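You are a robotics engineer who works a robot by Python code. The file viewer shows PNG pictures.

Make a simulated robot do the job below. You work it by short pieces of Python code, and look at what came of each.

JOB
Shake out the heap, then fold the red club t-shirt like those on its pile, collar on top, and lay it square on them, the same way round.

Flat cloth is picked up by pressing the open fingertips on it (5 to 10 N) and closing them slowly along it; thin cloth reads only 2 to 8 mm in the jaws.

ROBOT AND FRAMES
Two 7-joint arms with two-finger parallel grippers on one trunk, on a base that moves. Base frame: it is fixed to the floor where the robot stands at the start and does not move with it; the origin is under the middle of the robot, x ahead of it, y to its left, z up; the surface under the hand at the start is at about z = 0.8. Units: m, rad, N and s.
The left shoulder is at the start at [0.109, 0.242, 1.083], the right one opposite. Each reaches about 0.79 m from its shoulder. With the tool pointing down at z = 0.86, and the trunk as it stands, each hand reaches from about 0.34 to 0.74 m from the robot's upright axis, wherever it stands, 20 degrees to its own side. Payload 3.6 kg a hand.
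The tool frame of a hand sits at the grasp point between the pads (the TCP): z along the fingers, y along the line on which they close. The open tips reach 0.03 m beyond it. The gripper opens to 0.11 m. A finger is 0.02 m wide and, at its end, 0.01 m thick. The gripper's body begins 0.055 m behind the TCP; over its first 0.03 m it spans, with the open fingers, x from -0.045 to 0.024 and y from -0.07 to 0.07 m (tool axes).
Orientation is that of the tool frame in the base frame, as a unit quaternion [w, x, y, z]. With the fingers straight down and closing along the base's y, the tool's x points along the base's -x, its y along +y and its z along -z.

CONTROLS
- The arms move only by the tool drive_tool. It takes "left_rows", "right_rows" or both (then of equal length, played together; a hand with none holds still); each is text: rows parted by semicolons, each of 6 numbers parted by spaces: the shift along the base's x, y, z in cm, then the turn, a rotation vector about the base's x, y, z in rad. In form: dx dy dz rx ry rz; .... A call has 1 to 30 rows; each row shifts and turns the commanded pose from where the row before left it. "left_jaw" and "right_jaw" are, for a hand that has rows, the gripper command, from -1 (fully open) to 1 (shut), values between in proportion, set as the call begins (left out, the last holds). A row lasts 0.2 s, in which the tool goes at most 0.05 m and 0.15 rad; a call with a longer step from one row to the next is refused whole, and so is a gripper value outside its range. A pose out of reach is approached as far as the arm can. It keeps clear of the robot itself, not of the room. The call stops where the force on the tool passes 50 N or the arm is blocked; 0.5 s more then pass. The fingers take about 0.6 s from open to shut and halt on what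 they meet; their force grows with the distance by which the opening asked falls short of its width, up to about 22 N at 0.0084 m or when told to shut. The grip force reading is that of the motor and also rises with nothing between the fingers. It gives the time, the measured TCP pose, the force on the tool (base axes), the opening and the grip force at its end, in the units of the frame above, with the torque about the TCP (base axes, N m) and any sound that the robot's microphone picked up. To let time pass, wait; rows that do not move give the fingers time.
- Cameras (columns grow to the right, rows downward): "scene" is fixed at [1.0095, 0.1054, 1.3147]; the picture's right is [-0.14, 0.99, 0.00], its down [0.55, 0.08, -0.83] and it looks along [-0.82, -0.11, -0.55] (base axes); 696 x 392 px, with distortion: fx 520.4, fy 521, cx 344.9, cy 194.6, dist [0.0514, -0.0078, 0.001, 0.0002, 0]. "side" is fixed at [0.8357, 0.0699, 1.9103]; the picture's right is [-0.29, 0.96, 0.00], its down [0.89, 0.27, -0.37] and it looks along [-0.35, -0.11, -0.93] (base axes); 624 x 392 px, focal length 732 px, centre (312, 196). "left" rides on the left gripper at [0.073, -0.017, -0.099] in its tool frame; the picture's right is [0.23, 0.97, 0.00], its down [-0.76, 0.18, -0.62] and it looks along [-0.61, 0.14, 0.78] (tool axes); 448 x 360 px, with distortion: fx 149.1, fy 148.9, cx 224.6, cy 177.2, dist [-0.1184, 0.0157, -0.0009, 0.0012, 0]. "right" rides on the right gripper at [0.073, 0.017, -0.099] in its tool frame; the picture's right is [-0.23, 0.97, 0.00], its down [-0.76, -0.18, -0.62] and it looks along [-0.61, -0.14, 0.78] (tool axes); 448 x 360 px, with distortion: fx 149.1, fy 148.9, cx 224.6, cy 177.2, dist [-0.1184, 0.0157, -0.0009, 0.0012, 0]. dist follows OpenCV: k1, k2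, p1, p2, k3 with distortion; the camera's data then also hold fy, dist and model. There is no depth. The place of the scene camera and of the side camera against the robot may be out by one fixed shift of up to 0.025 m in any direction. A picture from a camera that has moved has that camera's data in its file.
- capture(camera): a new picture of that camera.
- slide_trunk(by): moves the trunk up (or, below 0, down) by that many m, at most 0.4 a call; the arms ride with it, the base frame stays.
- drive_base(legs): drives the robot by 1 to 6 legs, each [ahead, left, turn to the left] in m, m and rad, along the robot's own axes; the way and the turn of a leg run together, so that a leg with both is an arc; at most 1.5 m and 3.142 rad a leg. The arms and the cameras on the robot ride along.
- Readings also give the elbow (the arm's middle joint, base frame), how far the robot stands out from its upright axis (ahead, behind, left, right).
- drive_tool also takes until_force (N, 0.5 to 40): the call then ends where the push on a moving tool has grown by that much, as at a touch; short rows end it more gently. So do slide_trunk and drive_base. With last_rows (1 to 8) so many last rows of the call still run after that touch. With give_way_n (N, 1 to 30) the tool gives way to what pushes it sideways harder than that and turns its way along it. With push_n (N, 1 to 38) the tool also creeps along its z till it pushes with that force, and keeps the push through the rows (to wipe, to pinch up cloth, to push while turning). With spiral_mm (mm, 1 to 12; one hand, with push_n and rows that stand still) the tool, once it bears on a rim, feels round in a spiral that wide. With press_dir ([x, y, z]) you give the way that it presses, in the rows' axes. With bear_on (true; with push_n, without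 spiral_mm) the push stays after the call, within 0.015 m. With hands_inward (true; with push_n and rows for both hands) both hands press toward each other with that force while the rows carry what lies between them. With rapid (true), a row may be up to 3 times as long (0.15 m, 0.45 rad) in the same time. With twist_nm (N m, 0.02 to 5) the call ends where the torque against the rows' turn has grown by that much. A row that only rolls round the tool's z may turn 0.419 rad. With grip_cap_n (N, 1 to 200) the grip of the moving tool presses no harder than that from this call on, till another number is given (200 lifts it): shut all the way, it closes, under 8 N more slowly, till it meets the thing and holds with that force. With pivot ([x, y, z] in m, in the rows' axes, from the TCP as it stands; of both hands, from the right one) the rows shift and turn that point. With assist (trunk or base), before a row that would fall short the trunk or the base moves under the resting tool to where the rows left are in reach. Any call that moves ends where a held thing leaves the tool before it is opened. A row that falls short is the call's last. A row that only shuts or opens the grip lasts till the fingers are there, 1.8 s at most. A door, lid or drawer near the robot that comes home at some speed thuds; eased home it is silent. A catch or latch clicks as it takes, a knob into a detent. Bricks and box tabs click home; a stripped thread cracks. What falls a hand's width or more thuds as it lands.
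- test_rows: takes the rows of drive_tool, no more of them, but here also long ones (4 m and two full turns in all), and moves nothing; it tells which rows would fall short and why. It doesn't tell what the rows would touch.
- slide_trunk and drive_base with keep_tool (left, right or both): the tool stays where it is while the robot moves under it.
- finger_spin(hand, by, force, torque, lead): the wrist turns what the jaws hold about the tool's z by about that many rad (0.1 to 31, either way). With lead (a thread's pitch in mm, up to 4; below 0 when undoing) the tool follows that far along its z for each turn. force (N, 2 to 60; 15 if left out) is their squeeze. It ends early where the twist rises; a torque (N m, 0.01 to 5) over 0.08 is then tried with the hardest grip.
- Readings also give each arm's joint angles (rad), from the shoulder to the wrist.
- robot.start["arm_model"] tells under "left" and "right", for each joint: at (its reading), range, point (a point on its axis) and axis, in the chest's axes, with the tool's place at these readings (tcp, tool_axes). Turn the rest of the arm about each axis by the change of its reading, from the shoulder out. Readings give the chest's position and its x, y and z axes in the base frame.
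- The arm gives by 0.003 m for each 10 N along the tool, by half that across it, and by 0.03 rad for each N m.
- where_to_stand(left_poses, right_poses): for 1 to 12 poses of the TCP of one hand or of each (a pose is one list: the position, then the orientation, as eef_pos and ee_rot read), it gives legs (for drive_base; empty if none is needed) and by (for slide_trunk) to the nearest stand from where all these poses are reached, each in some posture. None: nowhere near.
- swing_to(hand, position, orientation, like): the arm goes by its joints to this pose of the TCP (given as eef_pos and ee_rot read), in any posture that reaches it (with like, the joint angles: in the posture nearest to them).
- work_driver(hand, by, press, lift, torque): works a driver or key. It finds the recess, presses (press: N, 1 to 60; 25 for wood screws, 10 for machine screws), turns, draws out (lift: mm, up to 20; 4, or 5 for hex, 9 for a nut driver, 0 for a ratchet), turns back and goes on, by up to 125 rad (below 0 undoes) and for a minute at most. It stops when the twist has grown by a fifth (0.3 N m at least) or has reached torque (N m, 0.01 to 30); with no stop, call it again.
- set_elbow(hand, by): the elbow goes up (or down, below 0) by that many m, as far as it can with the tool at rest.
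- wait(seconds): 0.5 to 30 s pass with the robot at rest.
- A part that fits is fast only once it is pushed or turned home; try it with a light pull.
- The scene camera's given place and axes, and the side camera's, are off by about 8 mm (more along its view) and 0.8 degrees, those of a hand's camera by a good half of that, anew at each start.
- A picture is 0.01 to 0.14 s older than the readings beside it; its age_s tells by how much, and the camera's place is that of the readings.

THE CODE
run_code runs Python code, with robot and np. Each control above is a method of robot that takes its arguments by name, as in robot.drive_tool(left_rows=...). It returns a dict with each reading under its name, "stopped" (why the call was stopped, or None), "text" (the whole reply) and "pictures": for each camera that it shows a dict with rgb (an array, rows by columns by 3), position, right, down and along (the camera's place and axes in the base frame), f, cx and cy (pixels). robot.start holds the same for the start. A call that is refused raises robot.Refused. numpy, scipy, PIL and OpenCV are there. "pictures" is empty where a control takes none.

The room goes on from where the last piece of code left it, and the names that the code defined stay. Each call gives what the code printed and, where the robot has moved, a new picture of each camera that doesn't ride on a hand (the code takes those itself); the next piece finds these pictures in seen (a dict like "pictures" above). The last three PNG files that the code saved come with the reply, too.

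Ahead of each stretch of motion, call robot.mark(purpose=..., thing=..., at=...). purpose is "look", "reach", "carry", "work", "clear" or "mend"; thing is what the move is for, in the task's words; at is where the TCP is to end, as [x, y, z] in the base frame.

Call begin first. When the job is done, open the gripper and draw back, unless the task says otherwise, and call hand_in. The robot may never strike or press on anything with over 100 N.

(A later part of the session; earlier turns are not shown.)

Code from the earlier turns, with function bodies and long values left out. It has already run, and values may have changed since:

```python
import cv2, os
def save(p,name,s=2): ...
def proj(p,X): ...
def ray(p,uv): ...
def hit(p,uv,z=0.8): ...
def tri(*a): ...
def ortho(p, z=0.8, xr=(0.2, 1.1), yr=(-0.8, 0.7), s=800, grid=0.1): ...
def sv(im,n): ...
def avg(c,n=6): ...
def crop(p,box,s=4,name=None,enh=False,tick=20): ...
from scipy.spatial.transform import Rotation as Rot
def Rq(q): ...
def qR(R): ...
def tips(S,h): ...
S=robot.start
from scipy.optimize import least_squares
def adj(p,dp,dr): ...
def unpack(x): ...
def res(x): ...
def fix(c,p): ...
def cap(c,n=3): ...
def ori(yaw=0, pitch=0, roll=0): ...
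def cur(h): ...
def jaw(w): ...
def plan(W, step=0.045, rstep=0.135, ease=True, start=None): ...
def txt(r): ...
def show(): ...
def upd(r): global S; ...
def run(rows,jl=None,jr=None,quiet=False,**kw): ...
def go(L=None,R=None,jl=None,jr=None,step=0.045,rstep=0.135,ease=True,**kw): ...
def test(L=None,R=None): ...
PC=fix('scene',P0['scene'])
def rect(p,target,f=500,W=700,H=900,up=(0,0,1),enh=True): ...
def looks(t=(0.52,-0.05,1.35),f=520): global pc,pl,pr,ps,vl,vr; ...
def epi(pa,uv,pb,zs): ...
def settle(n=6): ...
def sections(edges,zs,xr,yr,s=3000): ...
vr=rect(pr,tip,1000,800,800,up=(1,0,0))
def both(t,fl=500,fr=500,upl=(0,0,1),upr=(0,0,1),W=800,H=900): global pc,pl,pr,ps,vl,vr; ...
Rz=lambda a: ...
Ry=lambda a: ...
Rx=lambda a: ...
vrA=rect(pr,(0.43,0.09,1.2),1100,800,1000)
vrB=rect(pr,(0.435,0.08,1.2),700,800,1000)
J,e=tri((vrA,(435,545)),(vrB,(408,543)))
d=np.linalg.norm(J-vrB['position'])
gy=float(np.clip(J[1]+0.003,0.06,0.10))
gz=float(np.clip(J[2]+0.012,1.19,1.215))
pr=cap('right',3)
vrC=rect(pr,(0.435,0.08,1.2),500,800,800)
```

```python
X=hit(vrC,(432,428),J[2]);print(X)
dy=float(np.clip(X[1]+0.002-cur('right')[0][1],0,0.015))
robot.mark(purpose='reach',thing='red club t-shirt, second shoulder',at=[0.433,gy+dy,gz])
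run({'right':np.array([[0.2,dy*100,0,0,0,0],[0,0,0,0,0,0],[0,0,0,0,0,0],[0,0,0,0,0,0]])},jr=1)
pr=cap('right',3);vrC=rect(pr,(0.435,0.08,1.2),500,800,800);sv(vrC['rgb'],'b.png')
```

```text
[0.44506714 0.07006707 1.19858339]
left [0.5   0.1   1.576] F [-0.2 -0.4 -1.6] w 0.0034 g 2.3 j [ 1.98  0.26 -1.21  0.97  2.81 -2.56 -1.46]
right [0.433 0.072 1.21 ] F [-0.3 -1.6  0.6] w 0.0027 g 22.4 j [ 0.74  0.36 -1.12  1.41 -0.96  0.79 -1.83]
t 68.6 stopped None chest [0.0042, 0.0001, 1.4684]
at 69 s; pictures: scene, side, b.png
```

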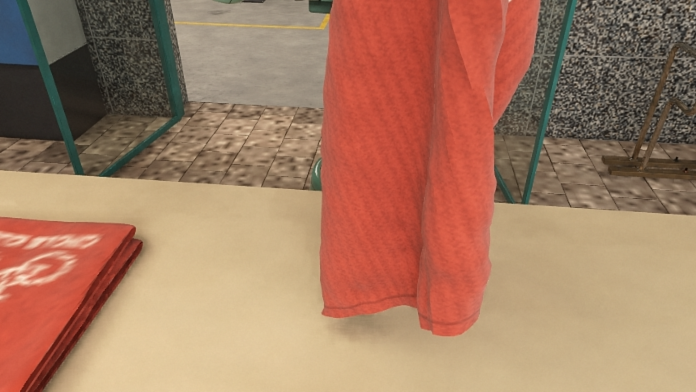

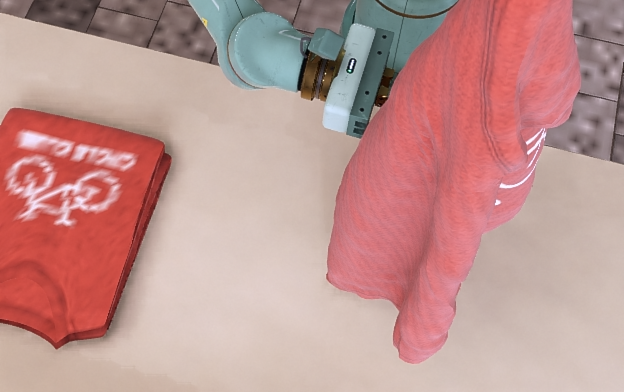

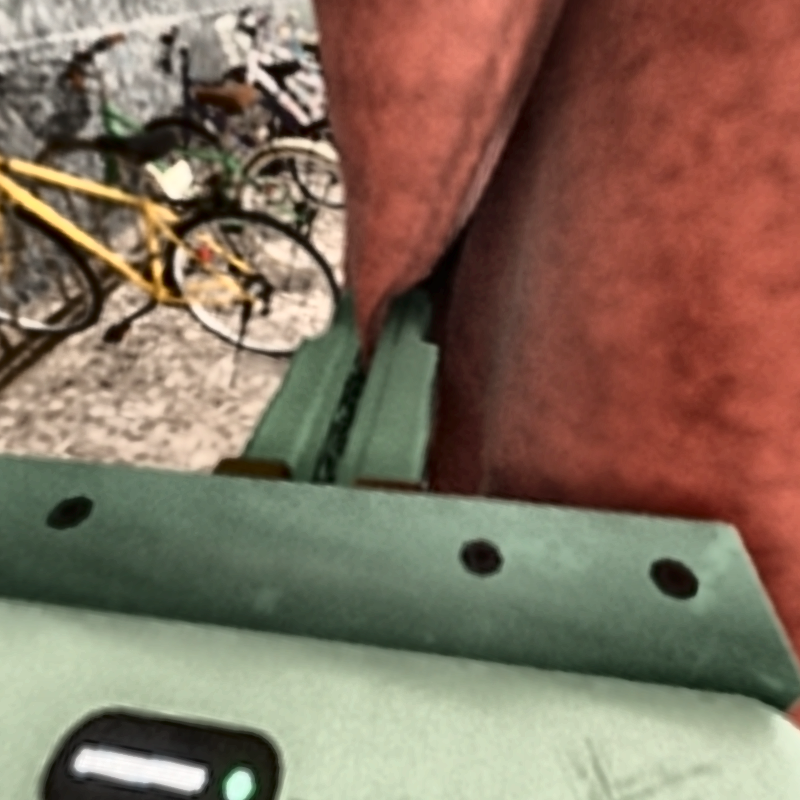

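```python
AM=robot.start['arm_model']
def fk(h,q,allp=False):
    m=AM[h];R=np.eye(3);t=np.zeros(3);pts=[];axs=[]
    for i in range(7):
        a=R@np.array(m['axis'][i]);a/=np.linalg.norm(a);p=R@np.array(m['point'][i])+t
        pts.append(p);axs.append(a)
        Ri=Rot.from_rotvec(a*(q[i]-m['at'][i])).as_matrix()
        R=Ri@R;t=Ri@(t-p)+p
    P_=R@np.array(m['tcp'])+t;A=R@np.array(m['tool_axes']).T
    return (P_,A,np.array(pts),np.array(axs))
def chest(base=(0,0,0),tr=0.38,pitch=None):
    if pitch is None: pitch=np.interp(tr,[0,0.1,0.38],[14.5,5,0.6])
    Rb=Rz(base[2]).as_matrix();Rc=Rot.from_euler('y',pitch,degrees=True).as_matrix()
    return np.array([base[0],base[1],0])+Rb@np.array([0.36*np.sin(np.radians(pitch)),0,1.0876+tr]),Rb@Rc
def ik(h,p,R,ch,q0):
    c,C=ch;pt=C.T@(np.array(p)-c);At=C.T@R.as_matrix();rg=np.array(AM[h]['range'])
    def f(q):
        P_,A,_,_=fk(h,q);return np.r_[(P_-pt)*10,Rot.from_matrix(A@At.T).as_rotvec()*2,(q-q0)*0.01]
    s=least_squares(f,np.clip(q0,rg[:,0]+.03,rg[:,1]-.03),bounds=(rg[:,0]+.02,rg[:,1]-.02),max_nfev=60)
    r=f(s.x);el=c+C@fk(h,s.x)[2][3]
    return s.x,np.linalg.norm(r[:3])/10,np.linalg.norm(r[3:6])/2,el
for h in('left','right'):
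    P_,A,_,_=fk(h,S[h+'_joint angles']);C=np.array(S['chest axes']).T
    print(np.array(S['chest position'])+C@P_,S[h+'_eef_pos'],(Rot.from_matrix(C@A)*cur(h)[1].inv()).magnitude())
def chk(h,poses,base,tr,q=None):
    q=np.array(S[h+'_joint angles']) if q is None else q
    for p,R in poses:
        q,e,er,el=ik(h,p,R,chest(base,tr),q);print(h,np.round(p,2),'err %.3f %.2f'%(e,er),q.round(2),'el',el.round(2))
    return q
print('floor frames',[hit(PC,uv,0).round(2) for uv in [(528,203),(478,135),(80,175),(185,113)]])
for tr in (0.38,0.2):
    print('trunk',tr)
    chk('left',[([0.70,0.05,1.52],Ry(50)*ori(-180)),([0.71,0.15,1.2],Ry(35)*ori(-180)),([0.71,0.24,0.84],Ry(25)*ori(-180))],(0.07,0,0),tr)
    chk('right',[([0.36,0.0,1.4],ori(-130,-45)),([0.35,0.05,1.52],ori(-180,0,0)),([0.35,0.15,1.2],ori(-180)),([0.35,0.24,0.84],ori(-180))],(0.07,0,0),tr)
```

```text
[0.49931376 0.09970674 1.57650375] [0.4999, 0.0996, 1.5758] 0.0018400537925191032
[0.43277996 0.07139444 1.21081386] [0.4329, 0.0719, 1.2103] 0.0016850608203242954
floor frames [array([-1.04,  0.63,  0.  ]), array([-1.7 ,  0.46,  0.  ]), array([-1.  , -1.47,  0.  ]), array([-1.76, -1.26,  0.  ])]
trunk 0.38
left [0.7  0.05 1.52] err 0.000 0.00 [ 1.8   0.18 -1.32  1.19  1.46 -1.72 -1.64] el [0.4  0.27 1.54]
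left [0.71 0.15 1.2 ] err 0.000 0.00 [ 1.31  0.4  -1.48  1.2   1.21 -1.26 -1.84] el [0.38 0.34 1.39]
left [0.71 0.24 0.84] err 0.093 0.12 [ 0.83  0.09 -1.36  0.19  1.14 -0.36 -2.72] el [0.33 0.24 1.26]
right [0.36 0.   1.4 ] err 0.006 0.02 [ 1.46  0.44 -1.15  2.49 -2.62  1.88  0.49] el [ 0.39 -0.35  1.44]
right [0.35 0.05 1.52] err 0.000 0.00 [ 1.94 -0.01 -1.12  1.61 -2.22  2.59  0.74] el [ 0.38 -0.21  1.59]
right [0.35 0.15 1.2 ] err 0.000 0.00 [ 1.23 -0.24 -1.52  1.52 -2.62  2.07  1.04] el [ 0.37 -0.14  1.37]
right [0.35 0.24 0.84] err 0.080 0.26 [ 0.51 -0.38 -1.58  0.63 -2.84  0.97  1.04] el [ 0.23 -0.1   1.22]
trunk 0.2
left [0.7  0.05 1.52] err 0.000 0.00 [ 2.31 -0.14 -1.58  0.39  1.99 -1.68 -2.1 ] el [0.35 0.17 1.48]
left [0.71 0.15 1.2 ] err 0.000 0.00 [ 1.91  0.45 -1.8   1.36  1.72 -1.36 -1.76] el [0.39 0.35 1.36]
left [0.71 0.24 0.84] err 0.000 0.00 [ 1.23  0.3  -1.86  0.65  1.57 -0.74 -2.37] el [0.39 0.31 1.16]
right [0.36 0.   1.4 ] err 0.000 0.00 [ 2.13  0.48 -1.05  2.19 -1.95  1.73  0.5 ] el [ 0.36 -0.36  1.44]
right [0.35 0.05 1.52] err 0.000 0.00 [ 2.71 -0.12 -1.63  0.89 -1.78  2.79  0.01] el [ 0.26 -0.18  1.56]
right [0.35 0.15 1.2 ] err 0.000 0.00 [ 1.92 -0.25 -1.47  1.55 -1.93  1.95  1.18] el [ 0.39 -0.14  1.37]
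right [0.35 0.24 0.84] err 0.031 0.14 [ 0.82 -0.38 -1.6   1.07 -2.84  1.58  1.03] el [ 0.3  -0.1   1.08]
at 69 s; pictures: none, as the robot has not moved
```

```python
Lw=[([0.55,0.12,1.572],Ry(15)*ori(-180,5)),([0.595,0.14,1.56],Ry(27)*ori(-168)),([0.62,0.15,1.55],Ry(35)*ori(-160))]
Rw=[([0.39,0.0,1.30],ori(-110,-60)),([0.35,-0.045,1.44],ori(-130,-30)),([0.335,-0.06,1.545],Ry(8)*ori(-145,-5))]
r=test(L=Lw,R=Rw)
if 'every row' in r['text']:
    robot.mark(purpose='work',thing='red club t-shirt: spread it by both shoulders',at=[0.335,-0.06,1.545])
    go(L=Lw,R=Rw,rstep=0.13)
    settle(10)
    both((0.48,0.045,1.35),450,450,upl=(1,0,0),upr=(1,0,0))
```

```text
every row is in reach
left [0.62 0.15 1.55] F [-2.1 -1.5 -0.4] w 0.0035 g 2.4 j [ 1.84  0.29 -1.16  1.04  1.81 -2.03 -1.46]
right [ 0.335 -0.06   1.546] F [ 0.4  0.7 -0.6] w 0.0027 g 22.6 j [ 2.15  0.41 -1.34  1.81 -1.94  2.25  0.09]
t 73.2 stopped None chest [0.0043, 0.0002, 1.467]
moving px 9958
moving px 4557
moving px 1379
moving px 121
moving px 215
moving px 0
at 76 s; pictures: scene, side, a.png
```

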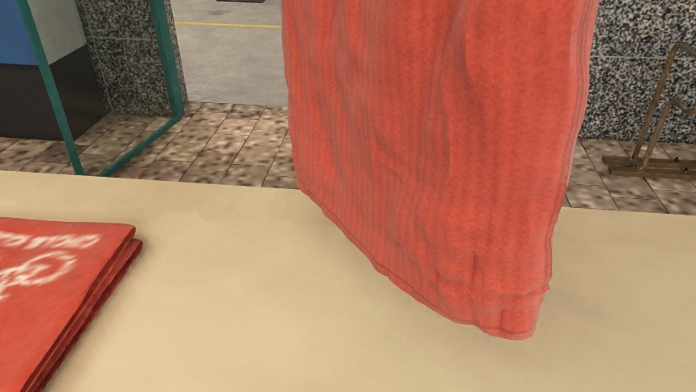

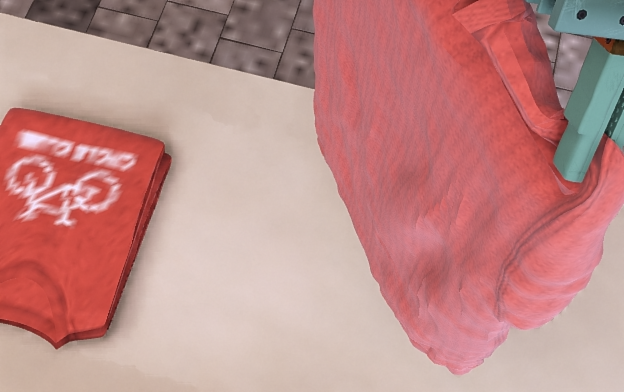

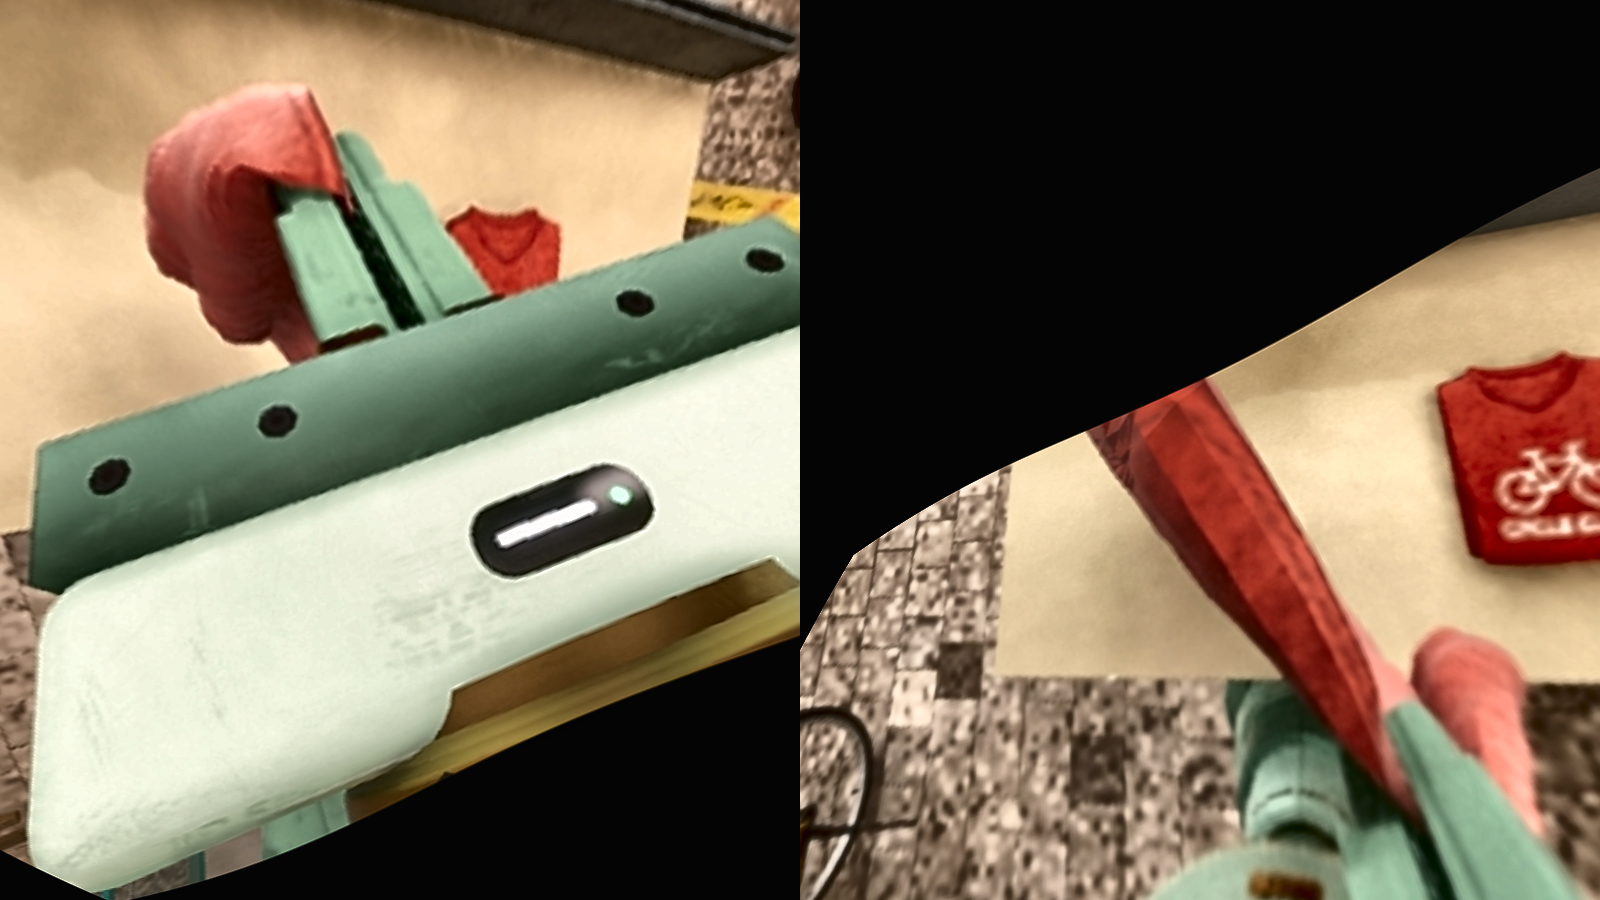

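```python
n=np.array([0.58,-0.81,0]);z=np.array([0,0,1.])
seq=[4*n-6*z,-8*n+7*z,8*n-7*z,-8*n+7*z,8*n-7*z,-4*n+6*z,0*n]
rows=np.array([np.r_[s,0,0,0] for s in seq])
print(robot.test_rows(left_rows=txt(rows),right_rows=txt(rows))['text'])
robot.mark(purpose='work',thing='red club t-shirt: shake it out',at=[0.62,0.15,1.55])
run({'left':rows,'right':rows},rapid=True)
settle(10)
pl=cap('left',4);pr=cap('right',4);ps=cap('side');pc=cap('scene')
sv(np.hstack([cv2.resize(x['rgb'],None,fx=2,fy=2,interpolation=cv2.INTER_CUBIC) for x in (pl,pr)]),'a.png')
crop(pc,(260,0,620,360),3,'b.png',True);crop(ps,(290,0,624,392),3,'c.png',True)
```

```text
every row is in reach
left [0.616 0.156 1.551] F [-1.8 -1.1 -0.8] w 0.0035 g 2.5 j [ 1.84  0.31 -1.15  1.06  1.82 -2.04 -1.45]
right [ 0.331 -0.055  1.546] F [ 0.7  0.3 -0.5] w 0.0027 g 21.7 j [ 2.17  0.4  -1.34  1.81 -1.92  2.23  0.1 ]
t 79.2 stopped None chest [0.0038, 0.0007, 1.4676]
moving px 4155
moving px 393
moving px 111
moving px 176
moving px 162
moving px 154
moving px 0
at 84 s; pictures: scene, side, a.png, b.png, c.png
```

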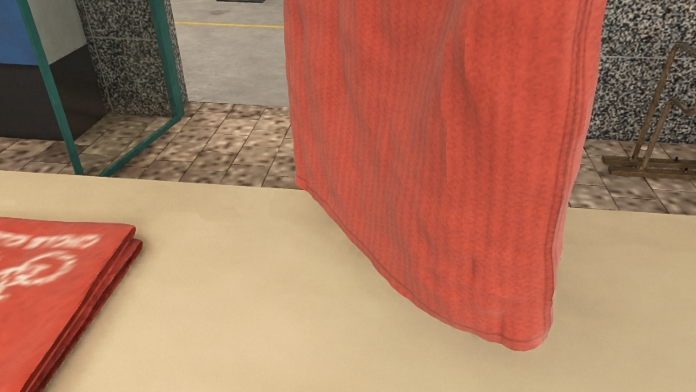

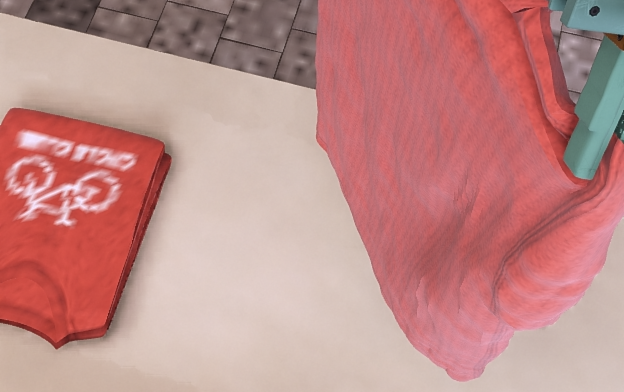

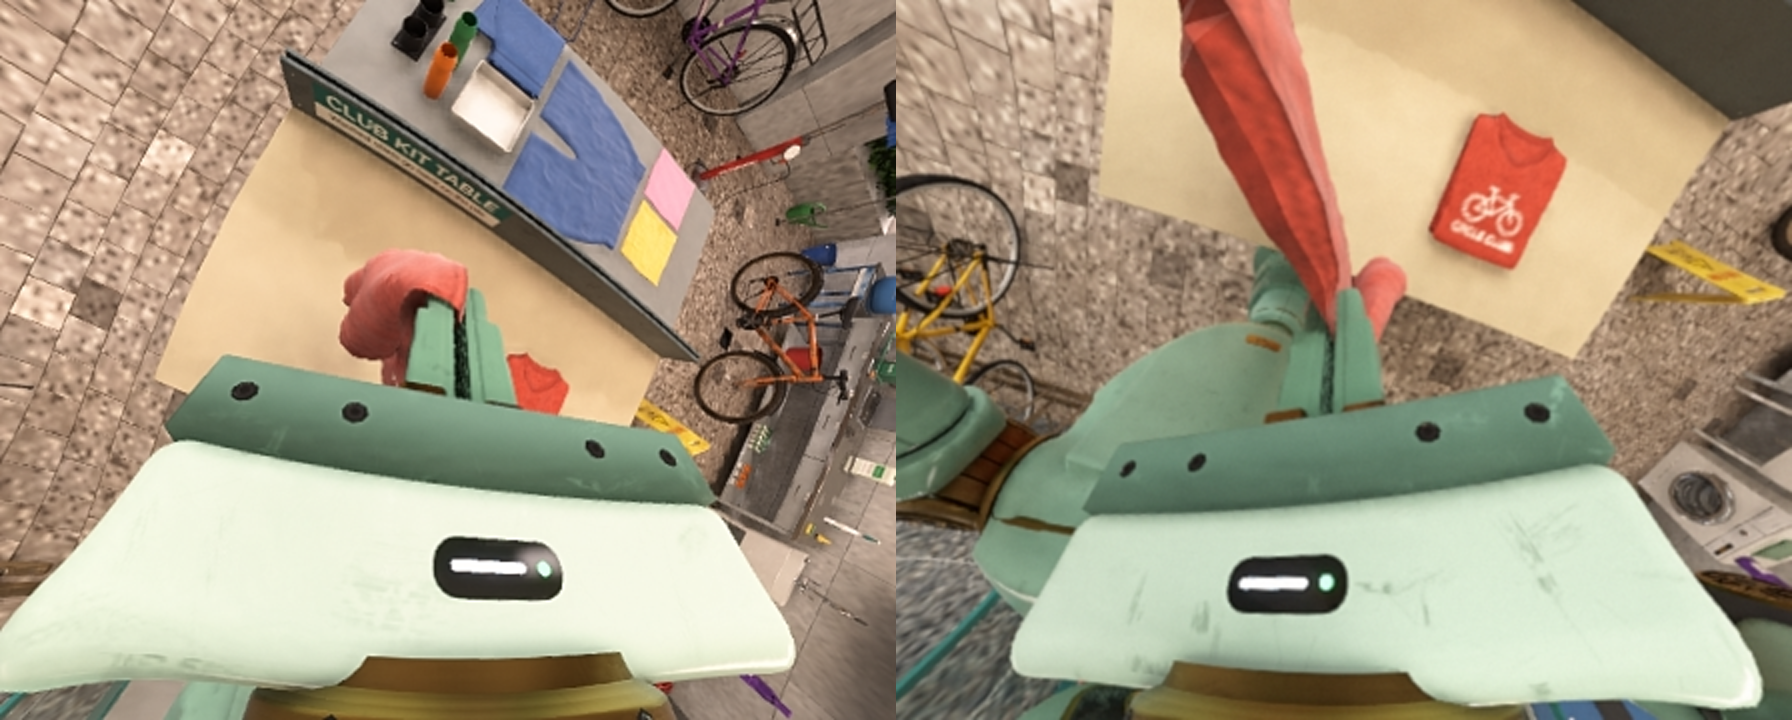

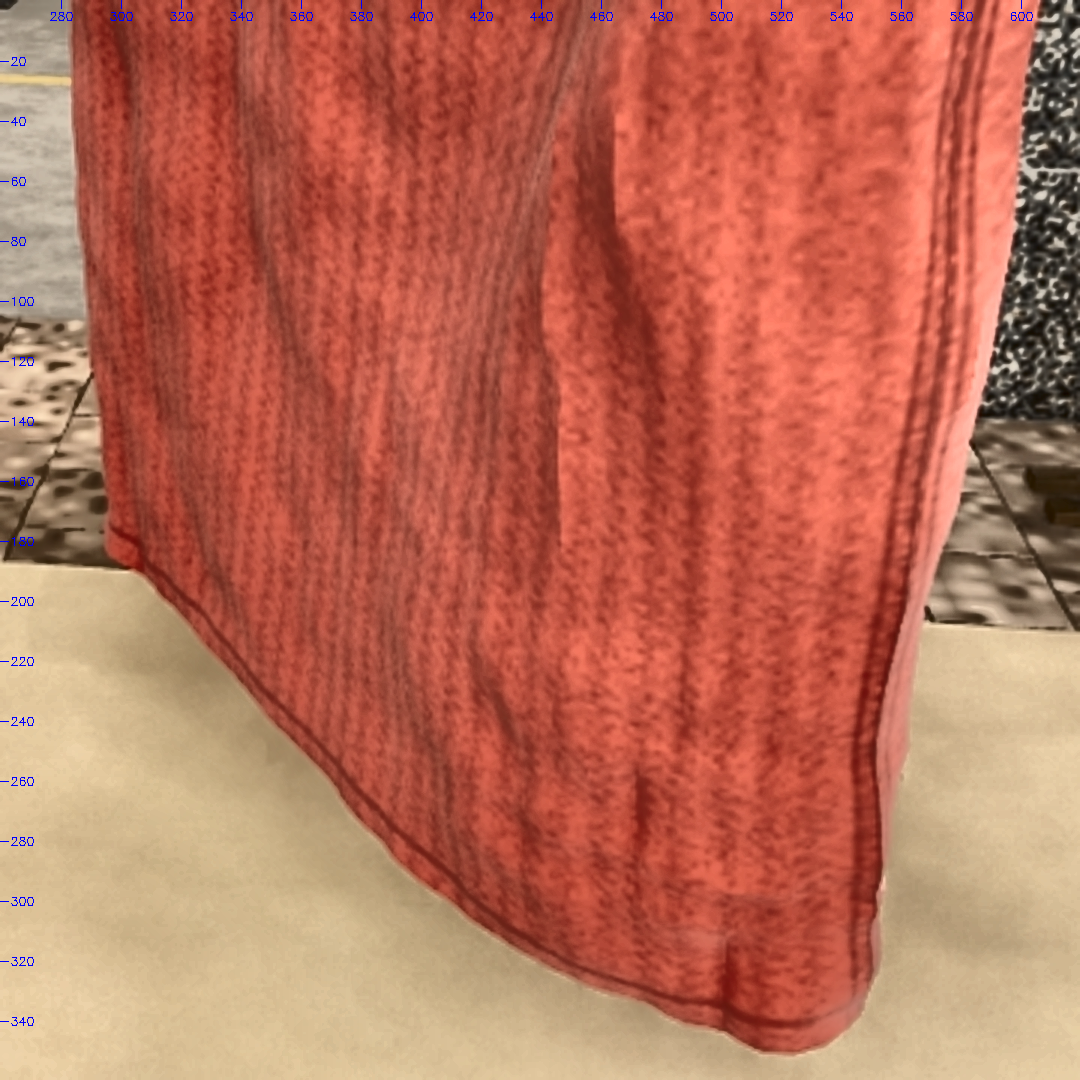

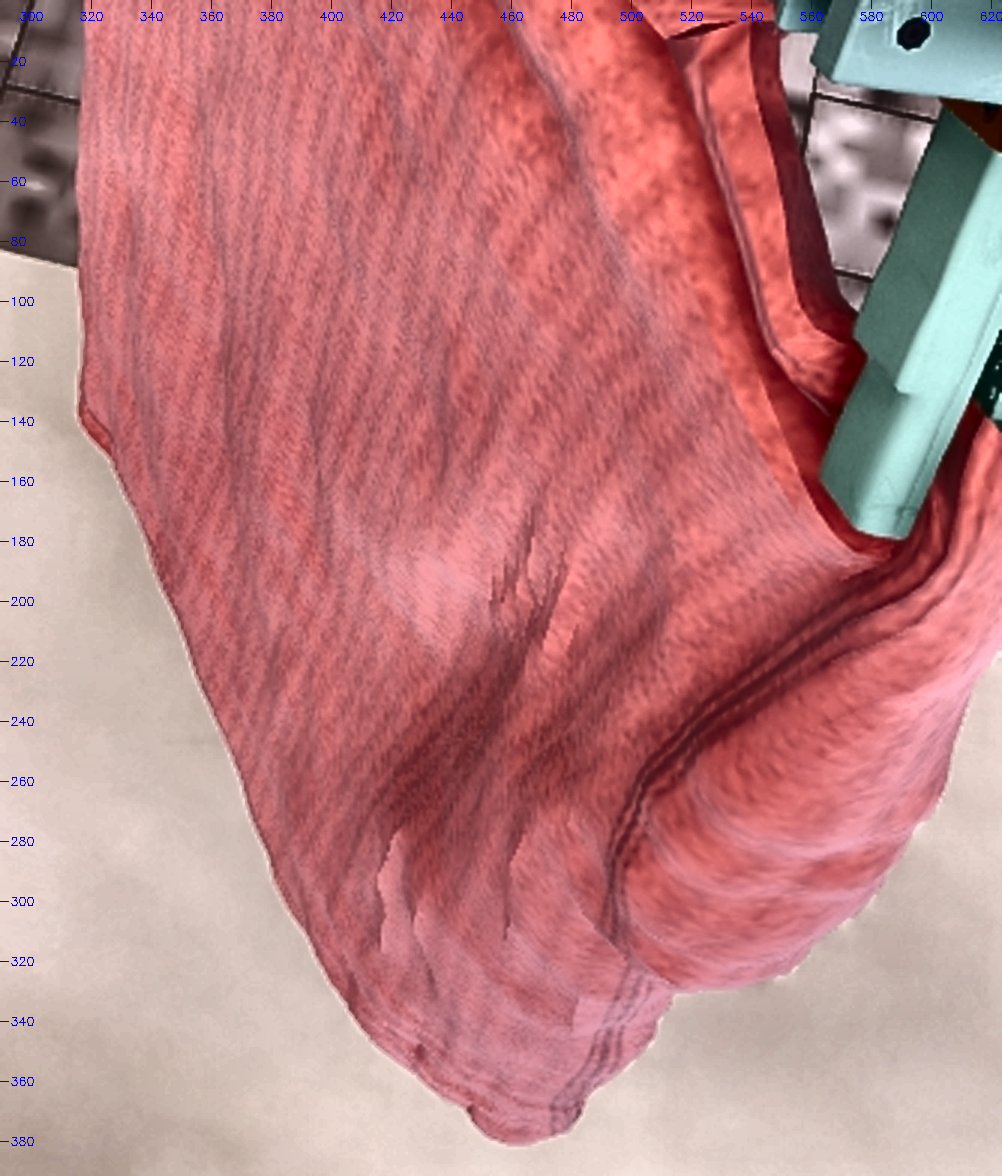

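```python
print(tri((ps,(316,141)),(pc,(296,184))),tri((ps,(477,376)),(pc,(547,340))))
sv(ortho(pr,0.805,(0.0,1.1),(-1.1,0.8),600),'a.png')
for tr in (0.38,0.15):
  print('trunk',tr)
  for hd in (0,):
    chk('left',[([0.70,0.03,1.52],Ry(45)*ori(-180)),([0.705,0.10,1.3],Ry(35)*ori(-180)),([0.71,0.14,1.1],Ry(30)*ori(-180)),([0.71,0.17,0.84],Ry(25)*ori(-180))],(0.07,0,hd),tr)
    chk('right',[([0.35,0.03,1.52],Ry(5)*ori(-180)),([0.35,0.10,1.3],ori(-180)),([0.35,0.14,1.1],ori(-180)),([0.35,0.17,0.84],ori(-180))],(0.07,0,hd),tr)
```

```text
(array([ 0.36266482, -0.06852324,  0.90472898]), [0.0008599956391814282, 0.0008599956391814184]) (array([0.63322175, 0.22595464, 0.92992431]), [0.00012304522054219755, 0.00012304522054217001])
trunk 0.38
left [0.7  0.03 1.52] err 0.000 0.00 [ 1.8   0.07 -1.25  1.03  1.51 -1.8  -1.69] el [0.4  0.24 1.54]
left [0.7 0.1 1.3] err 0.000 0.00 [ 1.44  0.31 -1.36  1.24  1.36 -1.56 -1.74] el [0.4  0.31 1.43]
left [0.71 0.14 1.1 ] err 0.000 0.00 [ 1.17  0.23 -1.47  0.87  1.16 -1.08 -2.02] el [0.38 0.29 1.35]
left [0.71 0.17 0.84] err 0.096 0.13 [ 0.83 -0.   -1.39  0.19  1.   -0.39 -2.52] el [0.32 0.21 1.26]
right [0.35 0.03 1.52] err 0.000 0.00 [ 2.07  0.1  -1.25  1.72 -1.96  2.33  0.89] el [ 0.37 -0.24  1.62]
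right [0.35 0.1  1.3 ] err 0.000 0.00 [ 1.58 -0.09 -1.5   1.76 -2.23  2.01  1.18] el [ 0.4  -0.18  1.47]
right [0.35 0.14 1.1 ] err 0.000 0.00 [ 1.19 -0.23 -1.78  1.42 -2.45  1.69  1.21] el [ 0.37 -0.14  1.35]
right [0.35 0.17 0.84] err 0.042 0.14 [ 0.52 -0.38 -1.57  0.55 -2.82  1.02  0.95] el [ 0.23 -0.1   1.22]
trunk 0.15
left [0.7  0.03 1.52] err 0.025 0.12 [ 2.36 -0.24 -1.27  0.19  1.77 -1.74 -2.18] el [0.33 0.14 1.44]
left [0.7 0.1 1.3] err 0.029 0.14 [ 2.07 -0.24 -1.26  0.05  1.81 -1.88 -2.25] el [0.38 0.14 1.37]
left [0.71 0.14 1.1 ] err 0.050 0.23 [ 1.72 -0.18 -1.36  0.05  1.75 -1.65 -2.39] el [0.42 0.16 1.27]
left [0.71 0.17 0.84] err 0.024 0.09 [ 1.25 -0.1  -1.51  0.05  1.61 -0.99 -2.65] el [0.4  0.18 1.12]
right [0.35 0.03 1.52] err 0.005 0.03 [ 2.95 -0.15 -1.99  0.76 -1.58  2.84 -0.29] el [ 0.21 -0.17  1.53]
right [0.35 0.1  1.3 ] err 0.000 0.00 [ 2.45 -0.08 -1.55  1.46 -1.4   1.96  0.93] el [ 0.33 -0.19  1.46]
right [0.35 0.14 1.1 ] err 0.000 0.00 [ 2.08 -0.24 -1.73  1.65 -1.61  1.54  1.34] el [ 0.39 -0.14  1.36]
right [0.35 0.17 0.84] err 0.000 0.00 [ 1.29 -0.38 -1.96  1.28 -2.25  1.47  1.34] el [ 0.37 -0.1   1.13]
at 84 s; pictures: a.png
```

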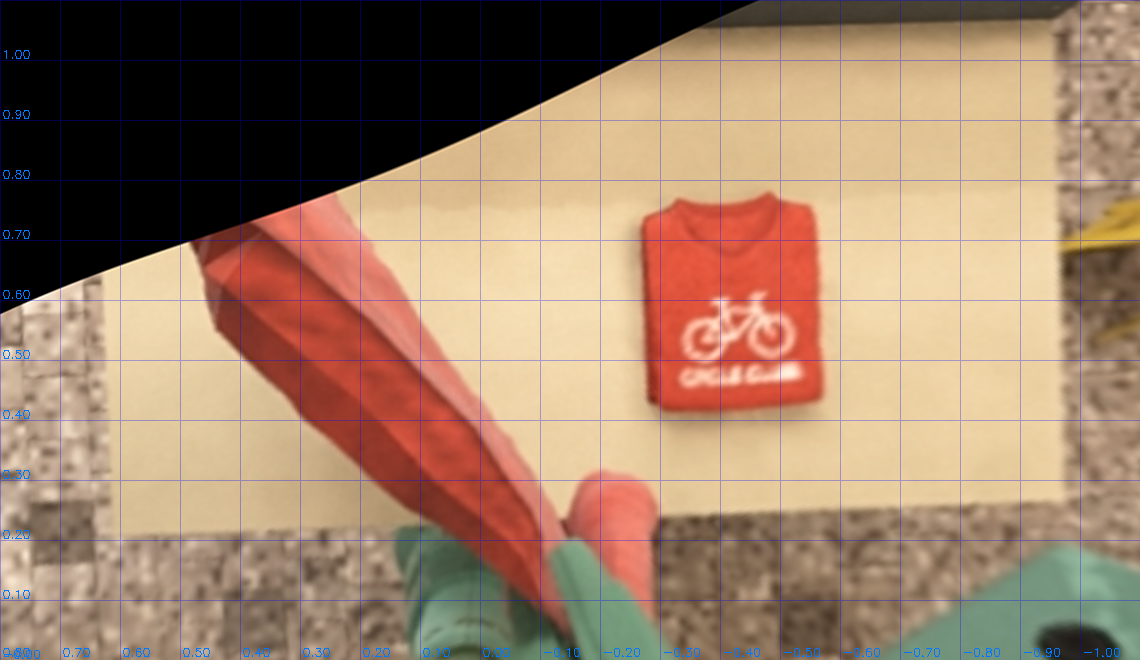

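```python
def tiltR(d,yaw):
    d=np.array(d,float);d/=np.linalg.norm(d);z0=np.array([0,0,-1.])
    ax=np.cross(z0,d);s=np.linalg.norm(ax)
    return (Rot.from_rotvec(ax/s*np.arctan2(s,z0@d)) if s>1e-9 else Rot.identity())*ori(yaw)
Ls=[([0.705,-0.235,1.50],tiltR((0.68,-0.5,-0.54),-180)),([0.705,-0.06,1.30],tiltR((0.6,-0.45,-0.66),-180)),([0.705,0.11,1.12],tiltR((0.55,-0.55,-0.63),-180))]
Rs=[([0.36,-0.235,1.50],tiltR((0.15,0.1,-1),-175)),([0.36,-0.06,1.30],tiltR((0.05,0.3,-1),-180)),([0.36,0.10,1.12],tiltR((0,0.6,-0.8),-180))]
ql=chk('left',Ls,(0.07,-0.16,0),0.38);qr=chk('right',Rs,(0.07,-0.16,0),0.38)
Le=([0.705,0.40,0.845],tiltR((0.45,-0.3,-0.84),-180));Re=([0.36,0.40,0.845],tiltR((0,0,-1),-180))
chk('left',[Ls[-1],Le],(0.07,0.23,0),0.14,ql);chk('right',[Rs[-1],Re],(0.07,0.23,0),0.14,qr)
robot.mark(purpose='carry',thing='red club t-shirt: over the free table, to lay it out',at=[0.705,-0.235,1.50])
r=upd(robot.drive_base(legs=[[0.07,-0.16,0]]));show();print(r['robot x, y, heading'],r['stands out'])
test(L=Ls,R=Rs)
```

```text
left [ 0.7  -0.24  1.5 ] err 0.000 0.00 [ 1.62  0.03 -1.12  1.05  1.36 -1.21 -1.8 ] el [0.4  0.07 1.49]
left [ 0.7  -0.06  1.3 ] err 0.000 0.00 [ 1.25  0.5  -1.16  1.36  1.39 -1.06 -2.04] el [0.37 0.21 1.39]
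left [0.7  0.11 1.12] err 0.006 0.04 [ 0.76  0.45 -0.45  0.93  1.57 -1.1  -2.98] el [0.31 0.21 1.28]
right [ 0.36 -0.24  1.5 ] err 0.000 0.00 [ 1.97  0.49 -1.18  2.07 -1.94  2.25  0.81] el [ 0.36 -0.52  1.59]
right [ 0.36 -0.06  1.3 ] err 0.000 0.00 [ 1.42  0.06 -1.39  1.95 -2.37  1.84  1.27] el [ 0.4  -0.39  1.42]
right [0.36 0.1  1.12] err 0.000 0.00 [ 0.89 -0.23 -1.51  1.32 -2.55  1.13  1.2 ] el [ 0.32 -0.3   1.28]
left [0.7  0.11 1.12] err 0.000 0.00 [ 1.25 -0.18 -0.72  1.05  1.03 -1.36 -1.94] el [0.41 0.4  1.13]
left [0.7  0.4  0.84] err 0.000 0.00 [ 0.86  0.31 -0.7   1.04  1.12 -1.19 -2.47] el [0.35 0.55 1.03]
right [0.36 0.1  1.12] err 0.000 0.00 [ 1.15  1.03 -0.8   2.49 -1.82  1.59  0.92] el [ 0.28 -0.27  1.16]
right [0.36 0.4  0.84] err 0.000 0.00 [ 1.16 -0.33 -1.75  1.29 -2.54  1.72  1.16] el [0.37 0.12 1.09]
left [ 0.686 -0.004  1.551] F [-1.7 -1.  -0.6] w 0.0035 g 2.9 j [ 1.84  0.31 -1.15  1.06  1.81 -2.04 -1.45]
right [ 0.401 -0.214  1.546] F [-0.1  0.5 -0.8] w 0.0027 g 22.3 j [ 2.16  0.4  -1.34  1.81 -1.92  2.23  0.11]
t 85.7 stopped None chest [0.0729, -0.1586, 1.4675]
[0.0717, -0.1638, 0.001] [0.64, 0.32, 0.39, 0.4]
left hand would fall short: row 19 (row 19: joint 7 at its end (1 is at the shoulder); short by 0.017 m and 0.017 rad; another posture of the arm reaches the last pose; with assist the robot looks for a place from which the rows are in reach)
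at 86 s; pictures: scene, side
```

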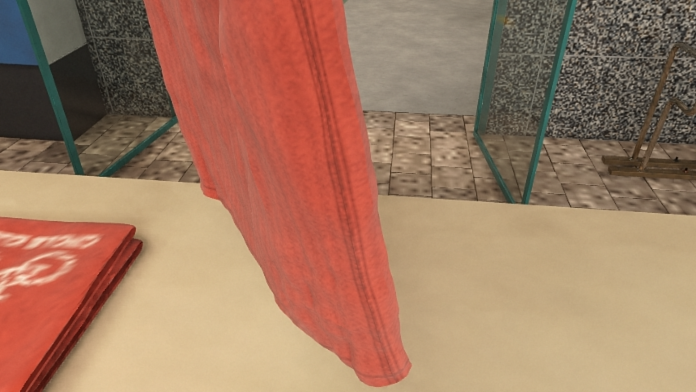

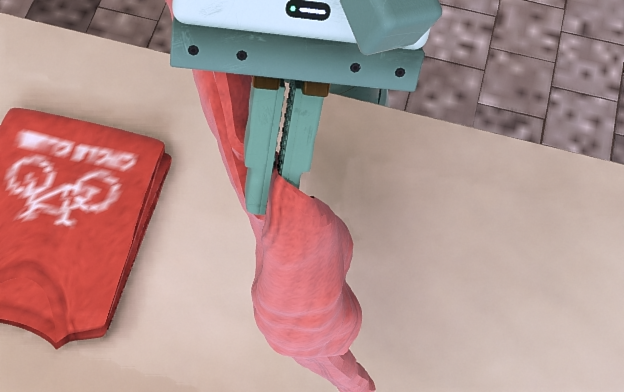

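```python
Ls=[([0.705,-0.235,1.50],tiltR((0.68,-0.45,-0.58),-180)),([0.705,-0.06,1.30],tiltR((0.6,-0.42,-0.68),-178)),([0.705,0.11,1.12],tiltR((0.56,-0.45,-0.69),-172))]
r=test(L=Ls,R=Rs)
if 'every row' in r['text']:
    go(L=Ls[:1],R=Rs[:1],step=0.035)
    settle(10)
    ps=cap('side');pc=cap('scene');pl=cap('left');pr=cap('right')
    sv(np.hstack([cv2.resize(x['rgb'],None,fx=2,fy=2,interpolation=cv2.INTER_CUBIC) for x in (pl,pr)]),'a.png')
```

```text
every row is in reach
left [ 0.708 -0.241  1.499] F [-2.2 -1.1 -1.2] w 0.0035 g 3.0 j [ 1.63 -0.04 -1.07  0.97  1.34 -1.3  -1.82]
right [ 0.364 -0.241  1.498] F [ 0.2 -0.1 -0.4] w 0.0027 g 21.8 j [ 1.98  0.51 -1.2   2.07 -1.92  2.23  0.79]
t 92.7 stopped None chest [0.0739, -0.1605, 1.4676]
moving px 2689
moving px 2965
moving px 2340
moving px 438
moving px 155
moving px 0
at 96 s; pictures: scene, side, a.png
```

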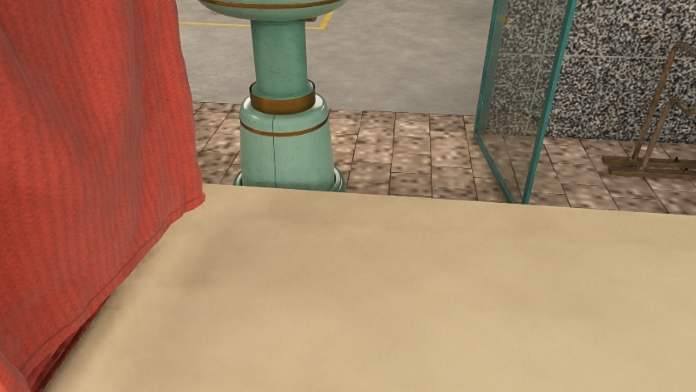

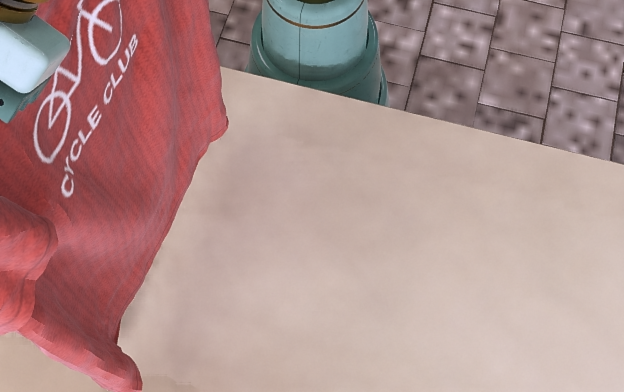

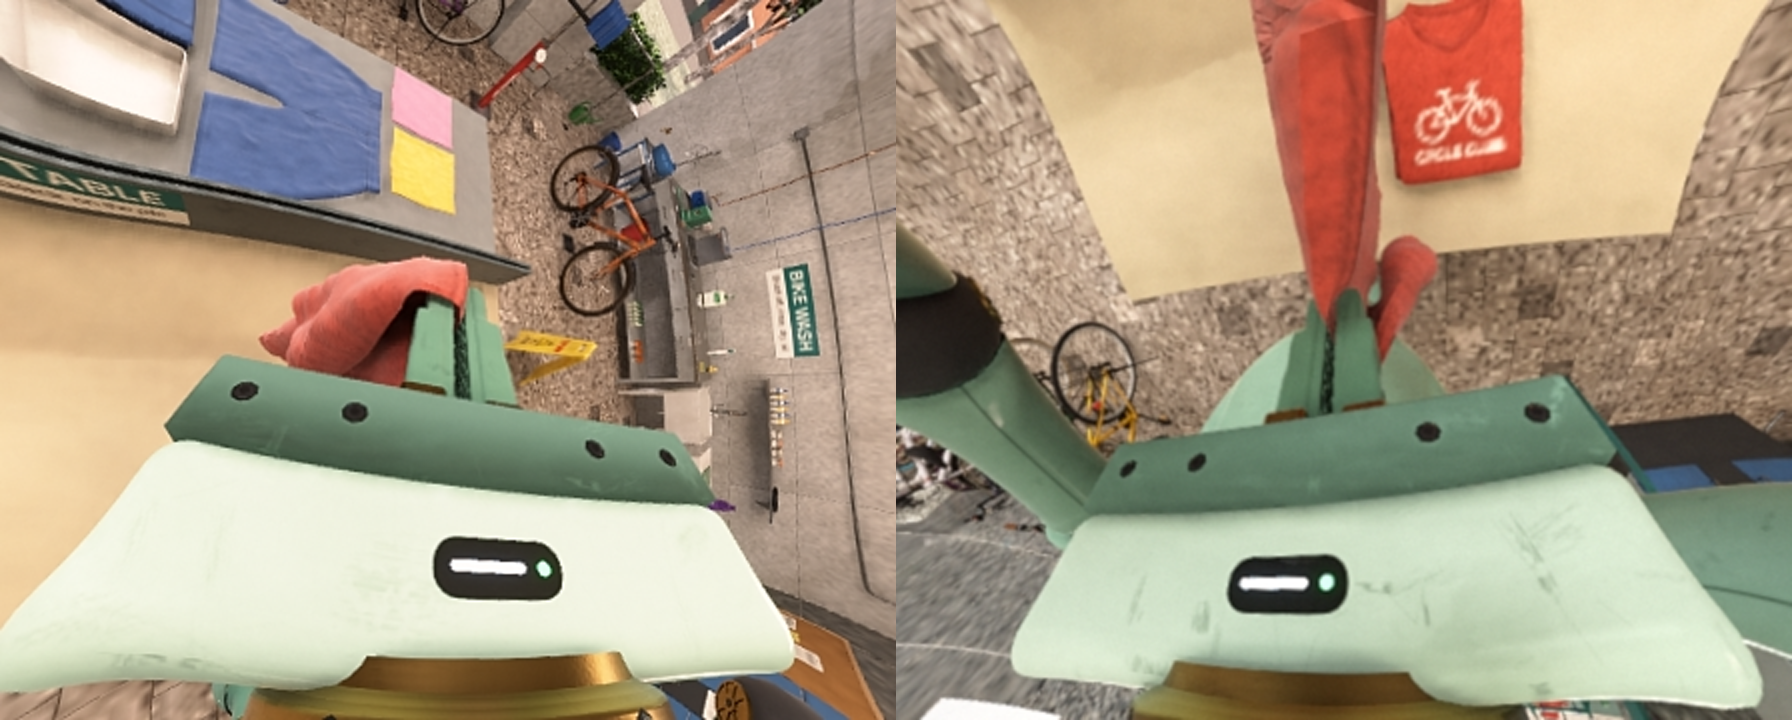

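```python
print(tri((ps,(227,125)),(pc,(204,198))))
Lw=[([0.706,-0.225,1.44],tiltR((0.66,-0.45,-0.6),-180)),([0.706,-0.06,1.28],Ls[1][1]),([0.706,0.115,1.12],Ls[2][1])]
Rw=[([0.362,-0.23,1.44],tiltR((0.12,0.15,-1),-176)),([0.362,-0.068,1.28],Rs[1][1]),([0.362,0.10,1.12],Rs[2][1])]
r=test(L=Lw,R=Rw)
if 'every row' in r['text']:
    robot.mark(purpose='work',thing='red club t-shirt: lay it flat, print down',at=[0.706,0.115,1.12])
    go(L=Lw,R=Rw,step=0.04)
    ps=cap('side');sv(ortho(ps,0.81,(0.1,1.0),(-0.7,0.6),900),'a.png')
```

```text
(array([ 0.35727144, -0.21436242,  0.86397457]), [0.0008745820812840332, 0.0008745820812840339])
every row is in reach
left [0.706 0.116 1.12 ] F [-1.6 -0.7 -0.6] w 0.0035 g 2.8 j [ 0.92  0.6  -0.96  0.94  1.74 -0.84 -2.82]
right [0.361 0.101 1.12 ] F [ 0.1 -0.6 -0.1] w 0.0027 g 21.9 j [ 0.91 -0.24 -1.52  1.32 -2.54  1.13  1.22]
t 100.3 stopped None chest [0.0736, -0.1593, 1.4666]
at 101 s; pictures: scene, side, a.png
```

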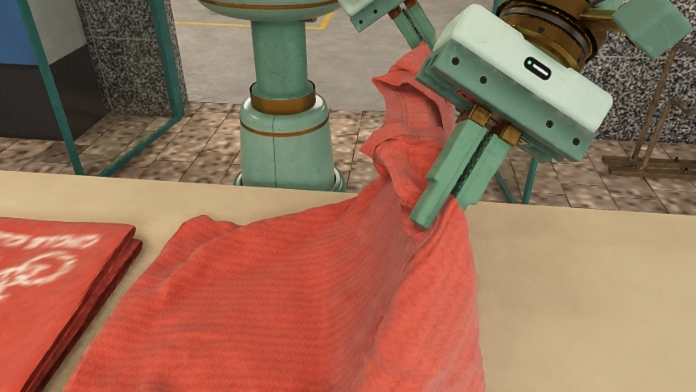

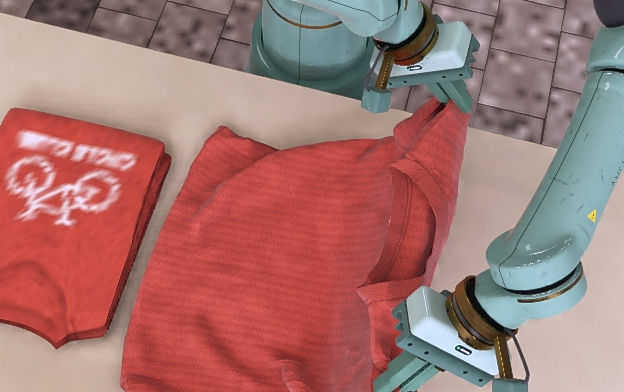

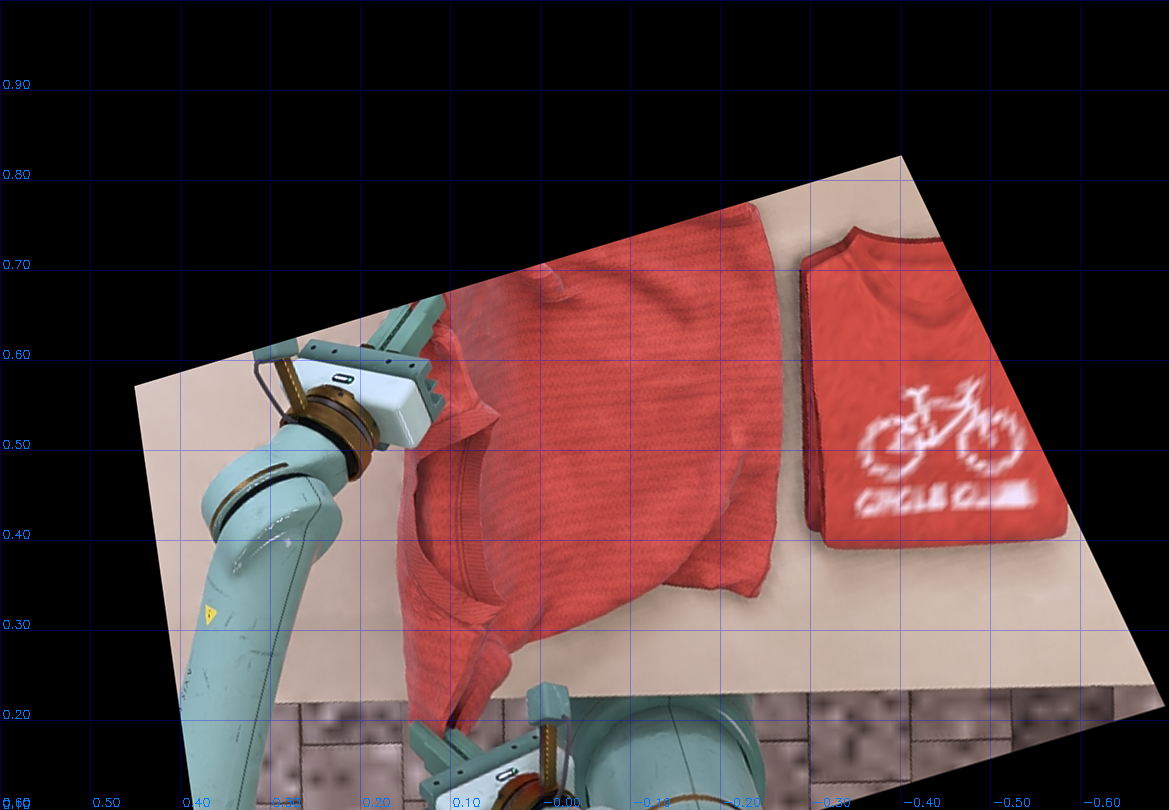

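```python
robot.mark(purpose='work',thing='red club t-shirt: lay it flat, print down',at=[0.706,0.115,1.12])
r=upd(robot.slide_trunk(by=-0.24,keep_tool='both'));show();print(r['chest axes'],r['trunk travel left (down, up)'])
r=upd(robot.drive_base(legs=[[0,0.31,0]],keep_tool='both'));show();print(r['robot x, y, heading'],r['stands out'])
ps=cap('side');pc=cap('scene');crop(ps,(100,100,420,392),3,'a.png',True)
```

```text
left [0.706 0.116 1.121] F [-1.7 -1.  -0.9] w 0.0034 g 2.6 j [ 1.36  0.88 -0.98  1.48  1.82 -1.28 -2.16]
right [0.362 0.101 1.121] F [ 0.  -0.9  0. ] w 0.0027 g 21.7 j [ 1.43 -0.32 -1.24  1.63 -2.47  1.64  1.35]
t 106.0 stopped None chest [0.1109, -0.1593, 1.2285]
[[0.9936, 0.0001, -0.1131], [-0.0001, 1.0, -0.0003], [0.1131, 0.0003, 0.9936]] [-0.341, 0.422]
left [0.706 0.117 1.12 ] F [-1.8 -1.1 -0.6] w 0.0035 g 3.0 j [ 1.52  0.21 -1.21  1.34  1.38 -1.3  -1.54]
right [0.362 0.102 1.12 ] F [ 0.2 -0.9 -0.4] w 0.0027 g 22.1 j [ 1.24  0.66 -0.89  2.49 -2.12  1.75  1.18]
t 113.2 stopped None chest [0.1108, 0.151, 1.2264]
[0.068, 0.1537, 0.004] [0.66, 0.32, 0.36, 0.49]
at 115 s; pictures: scene, side, a.png
```

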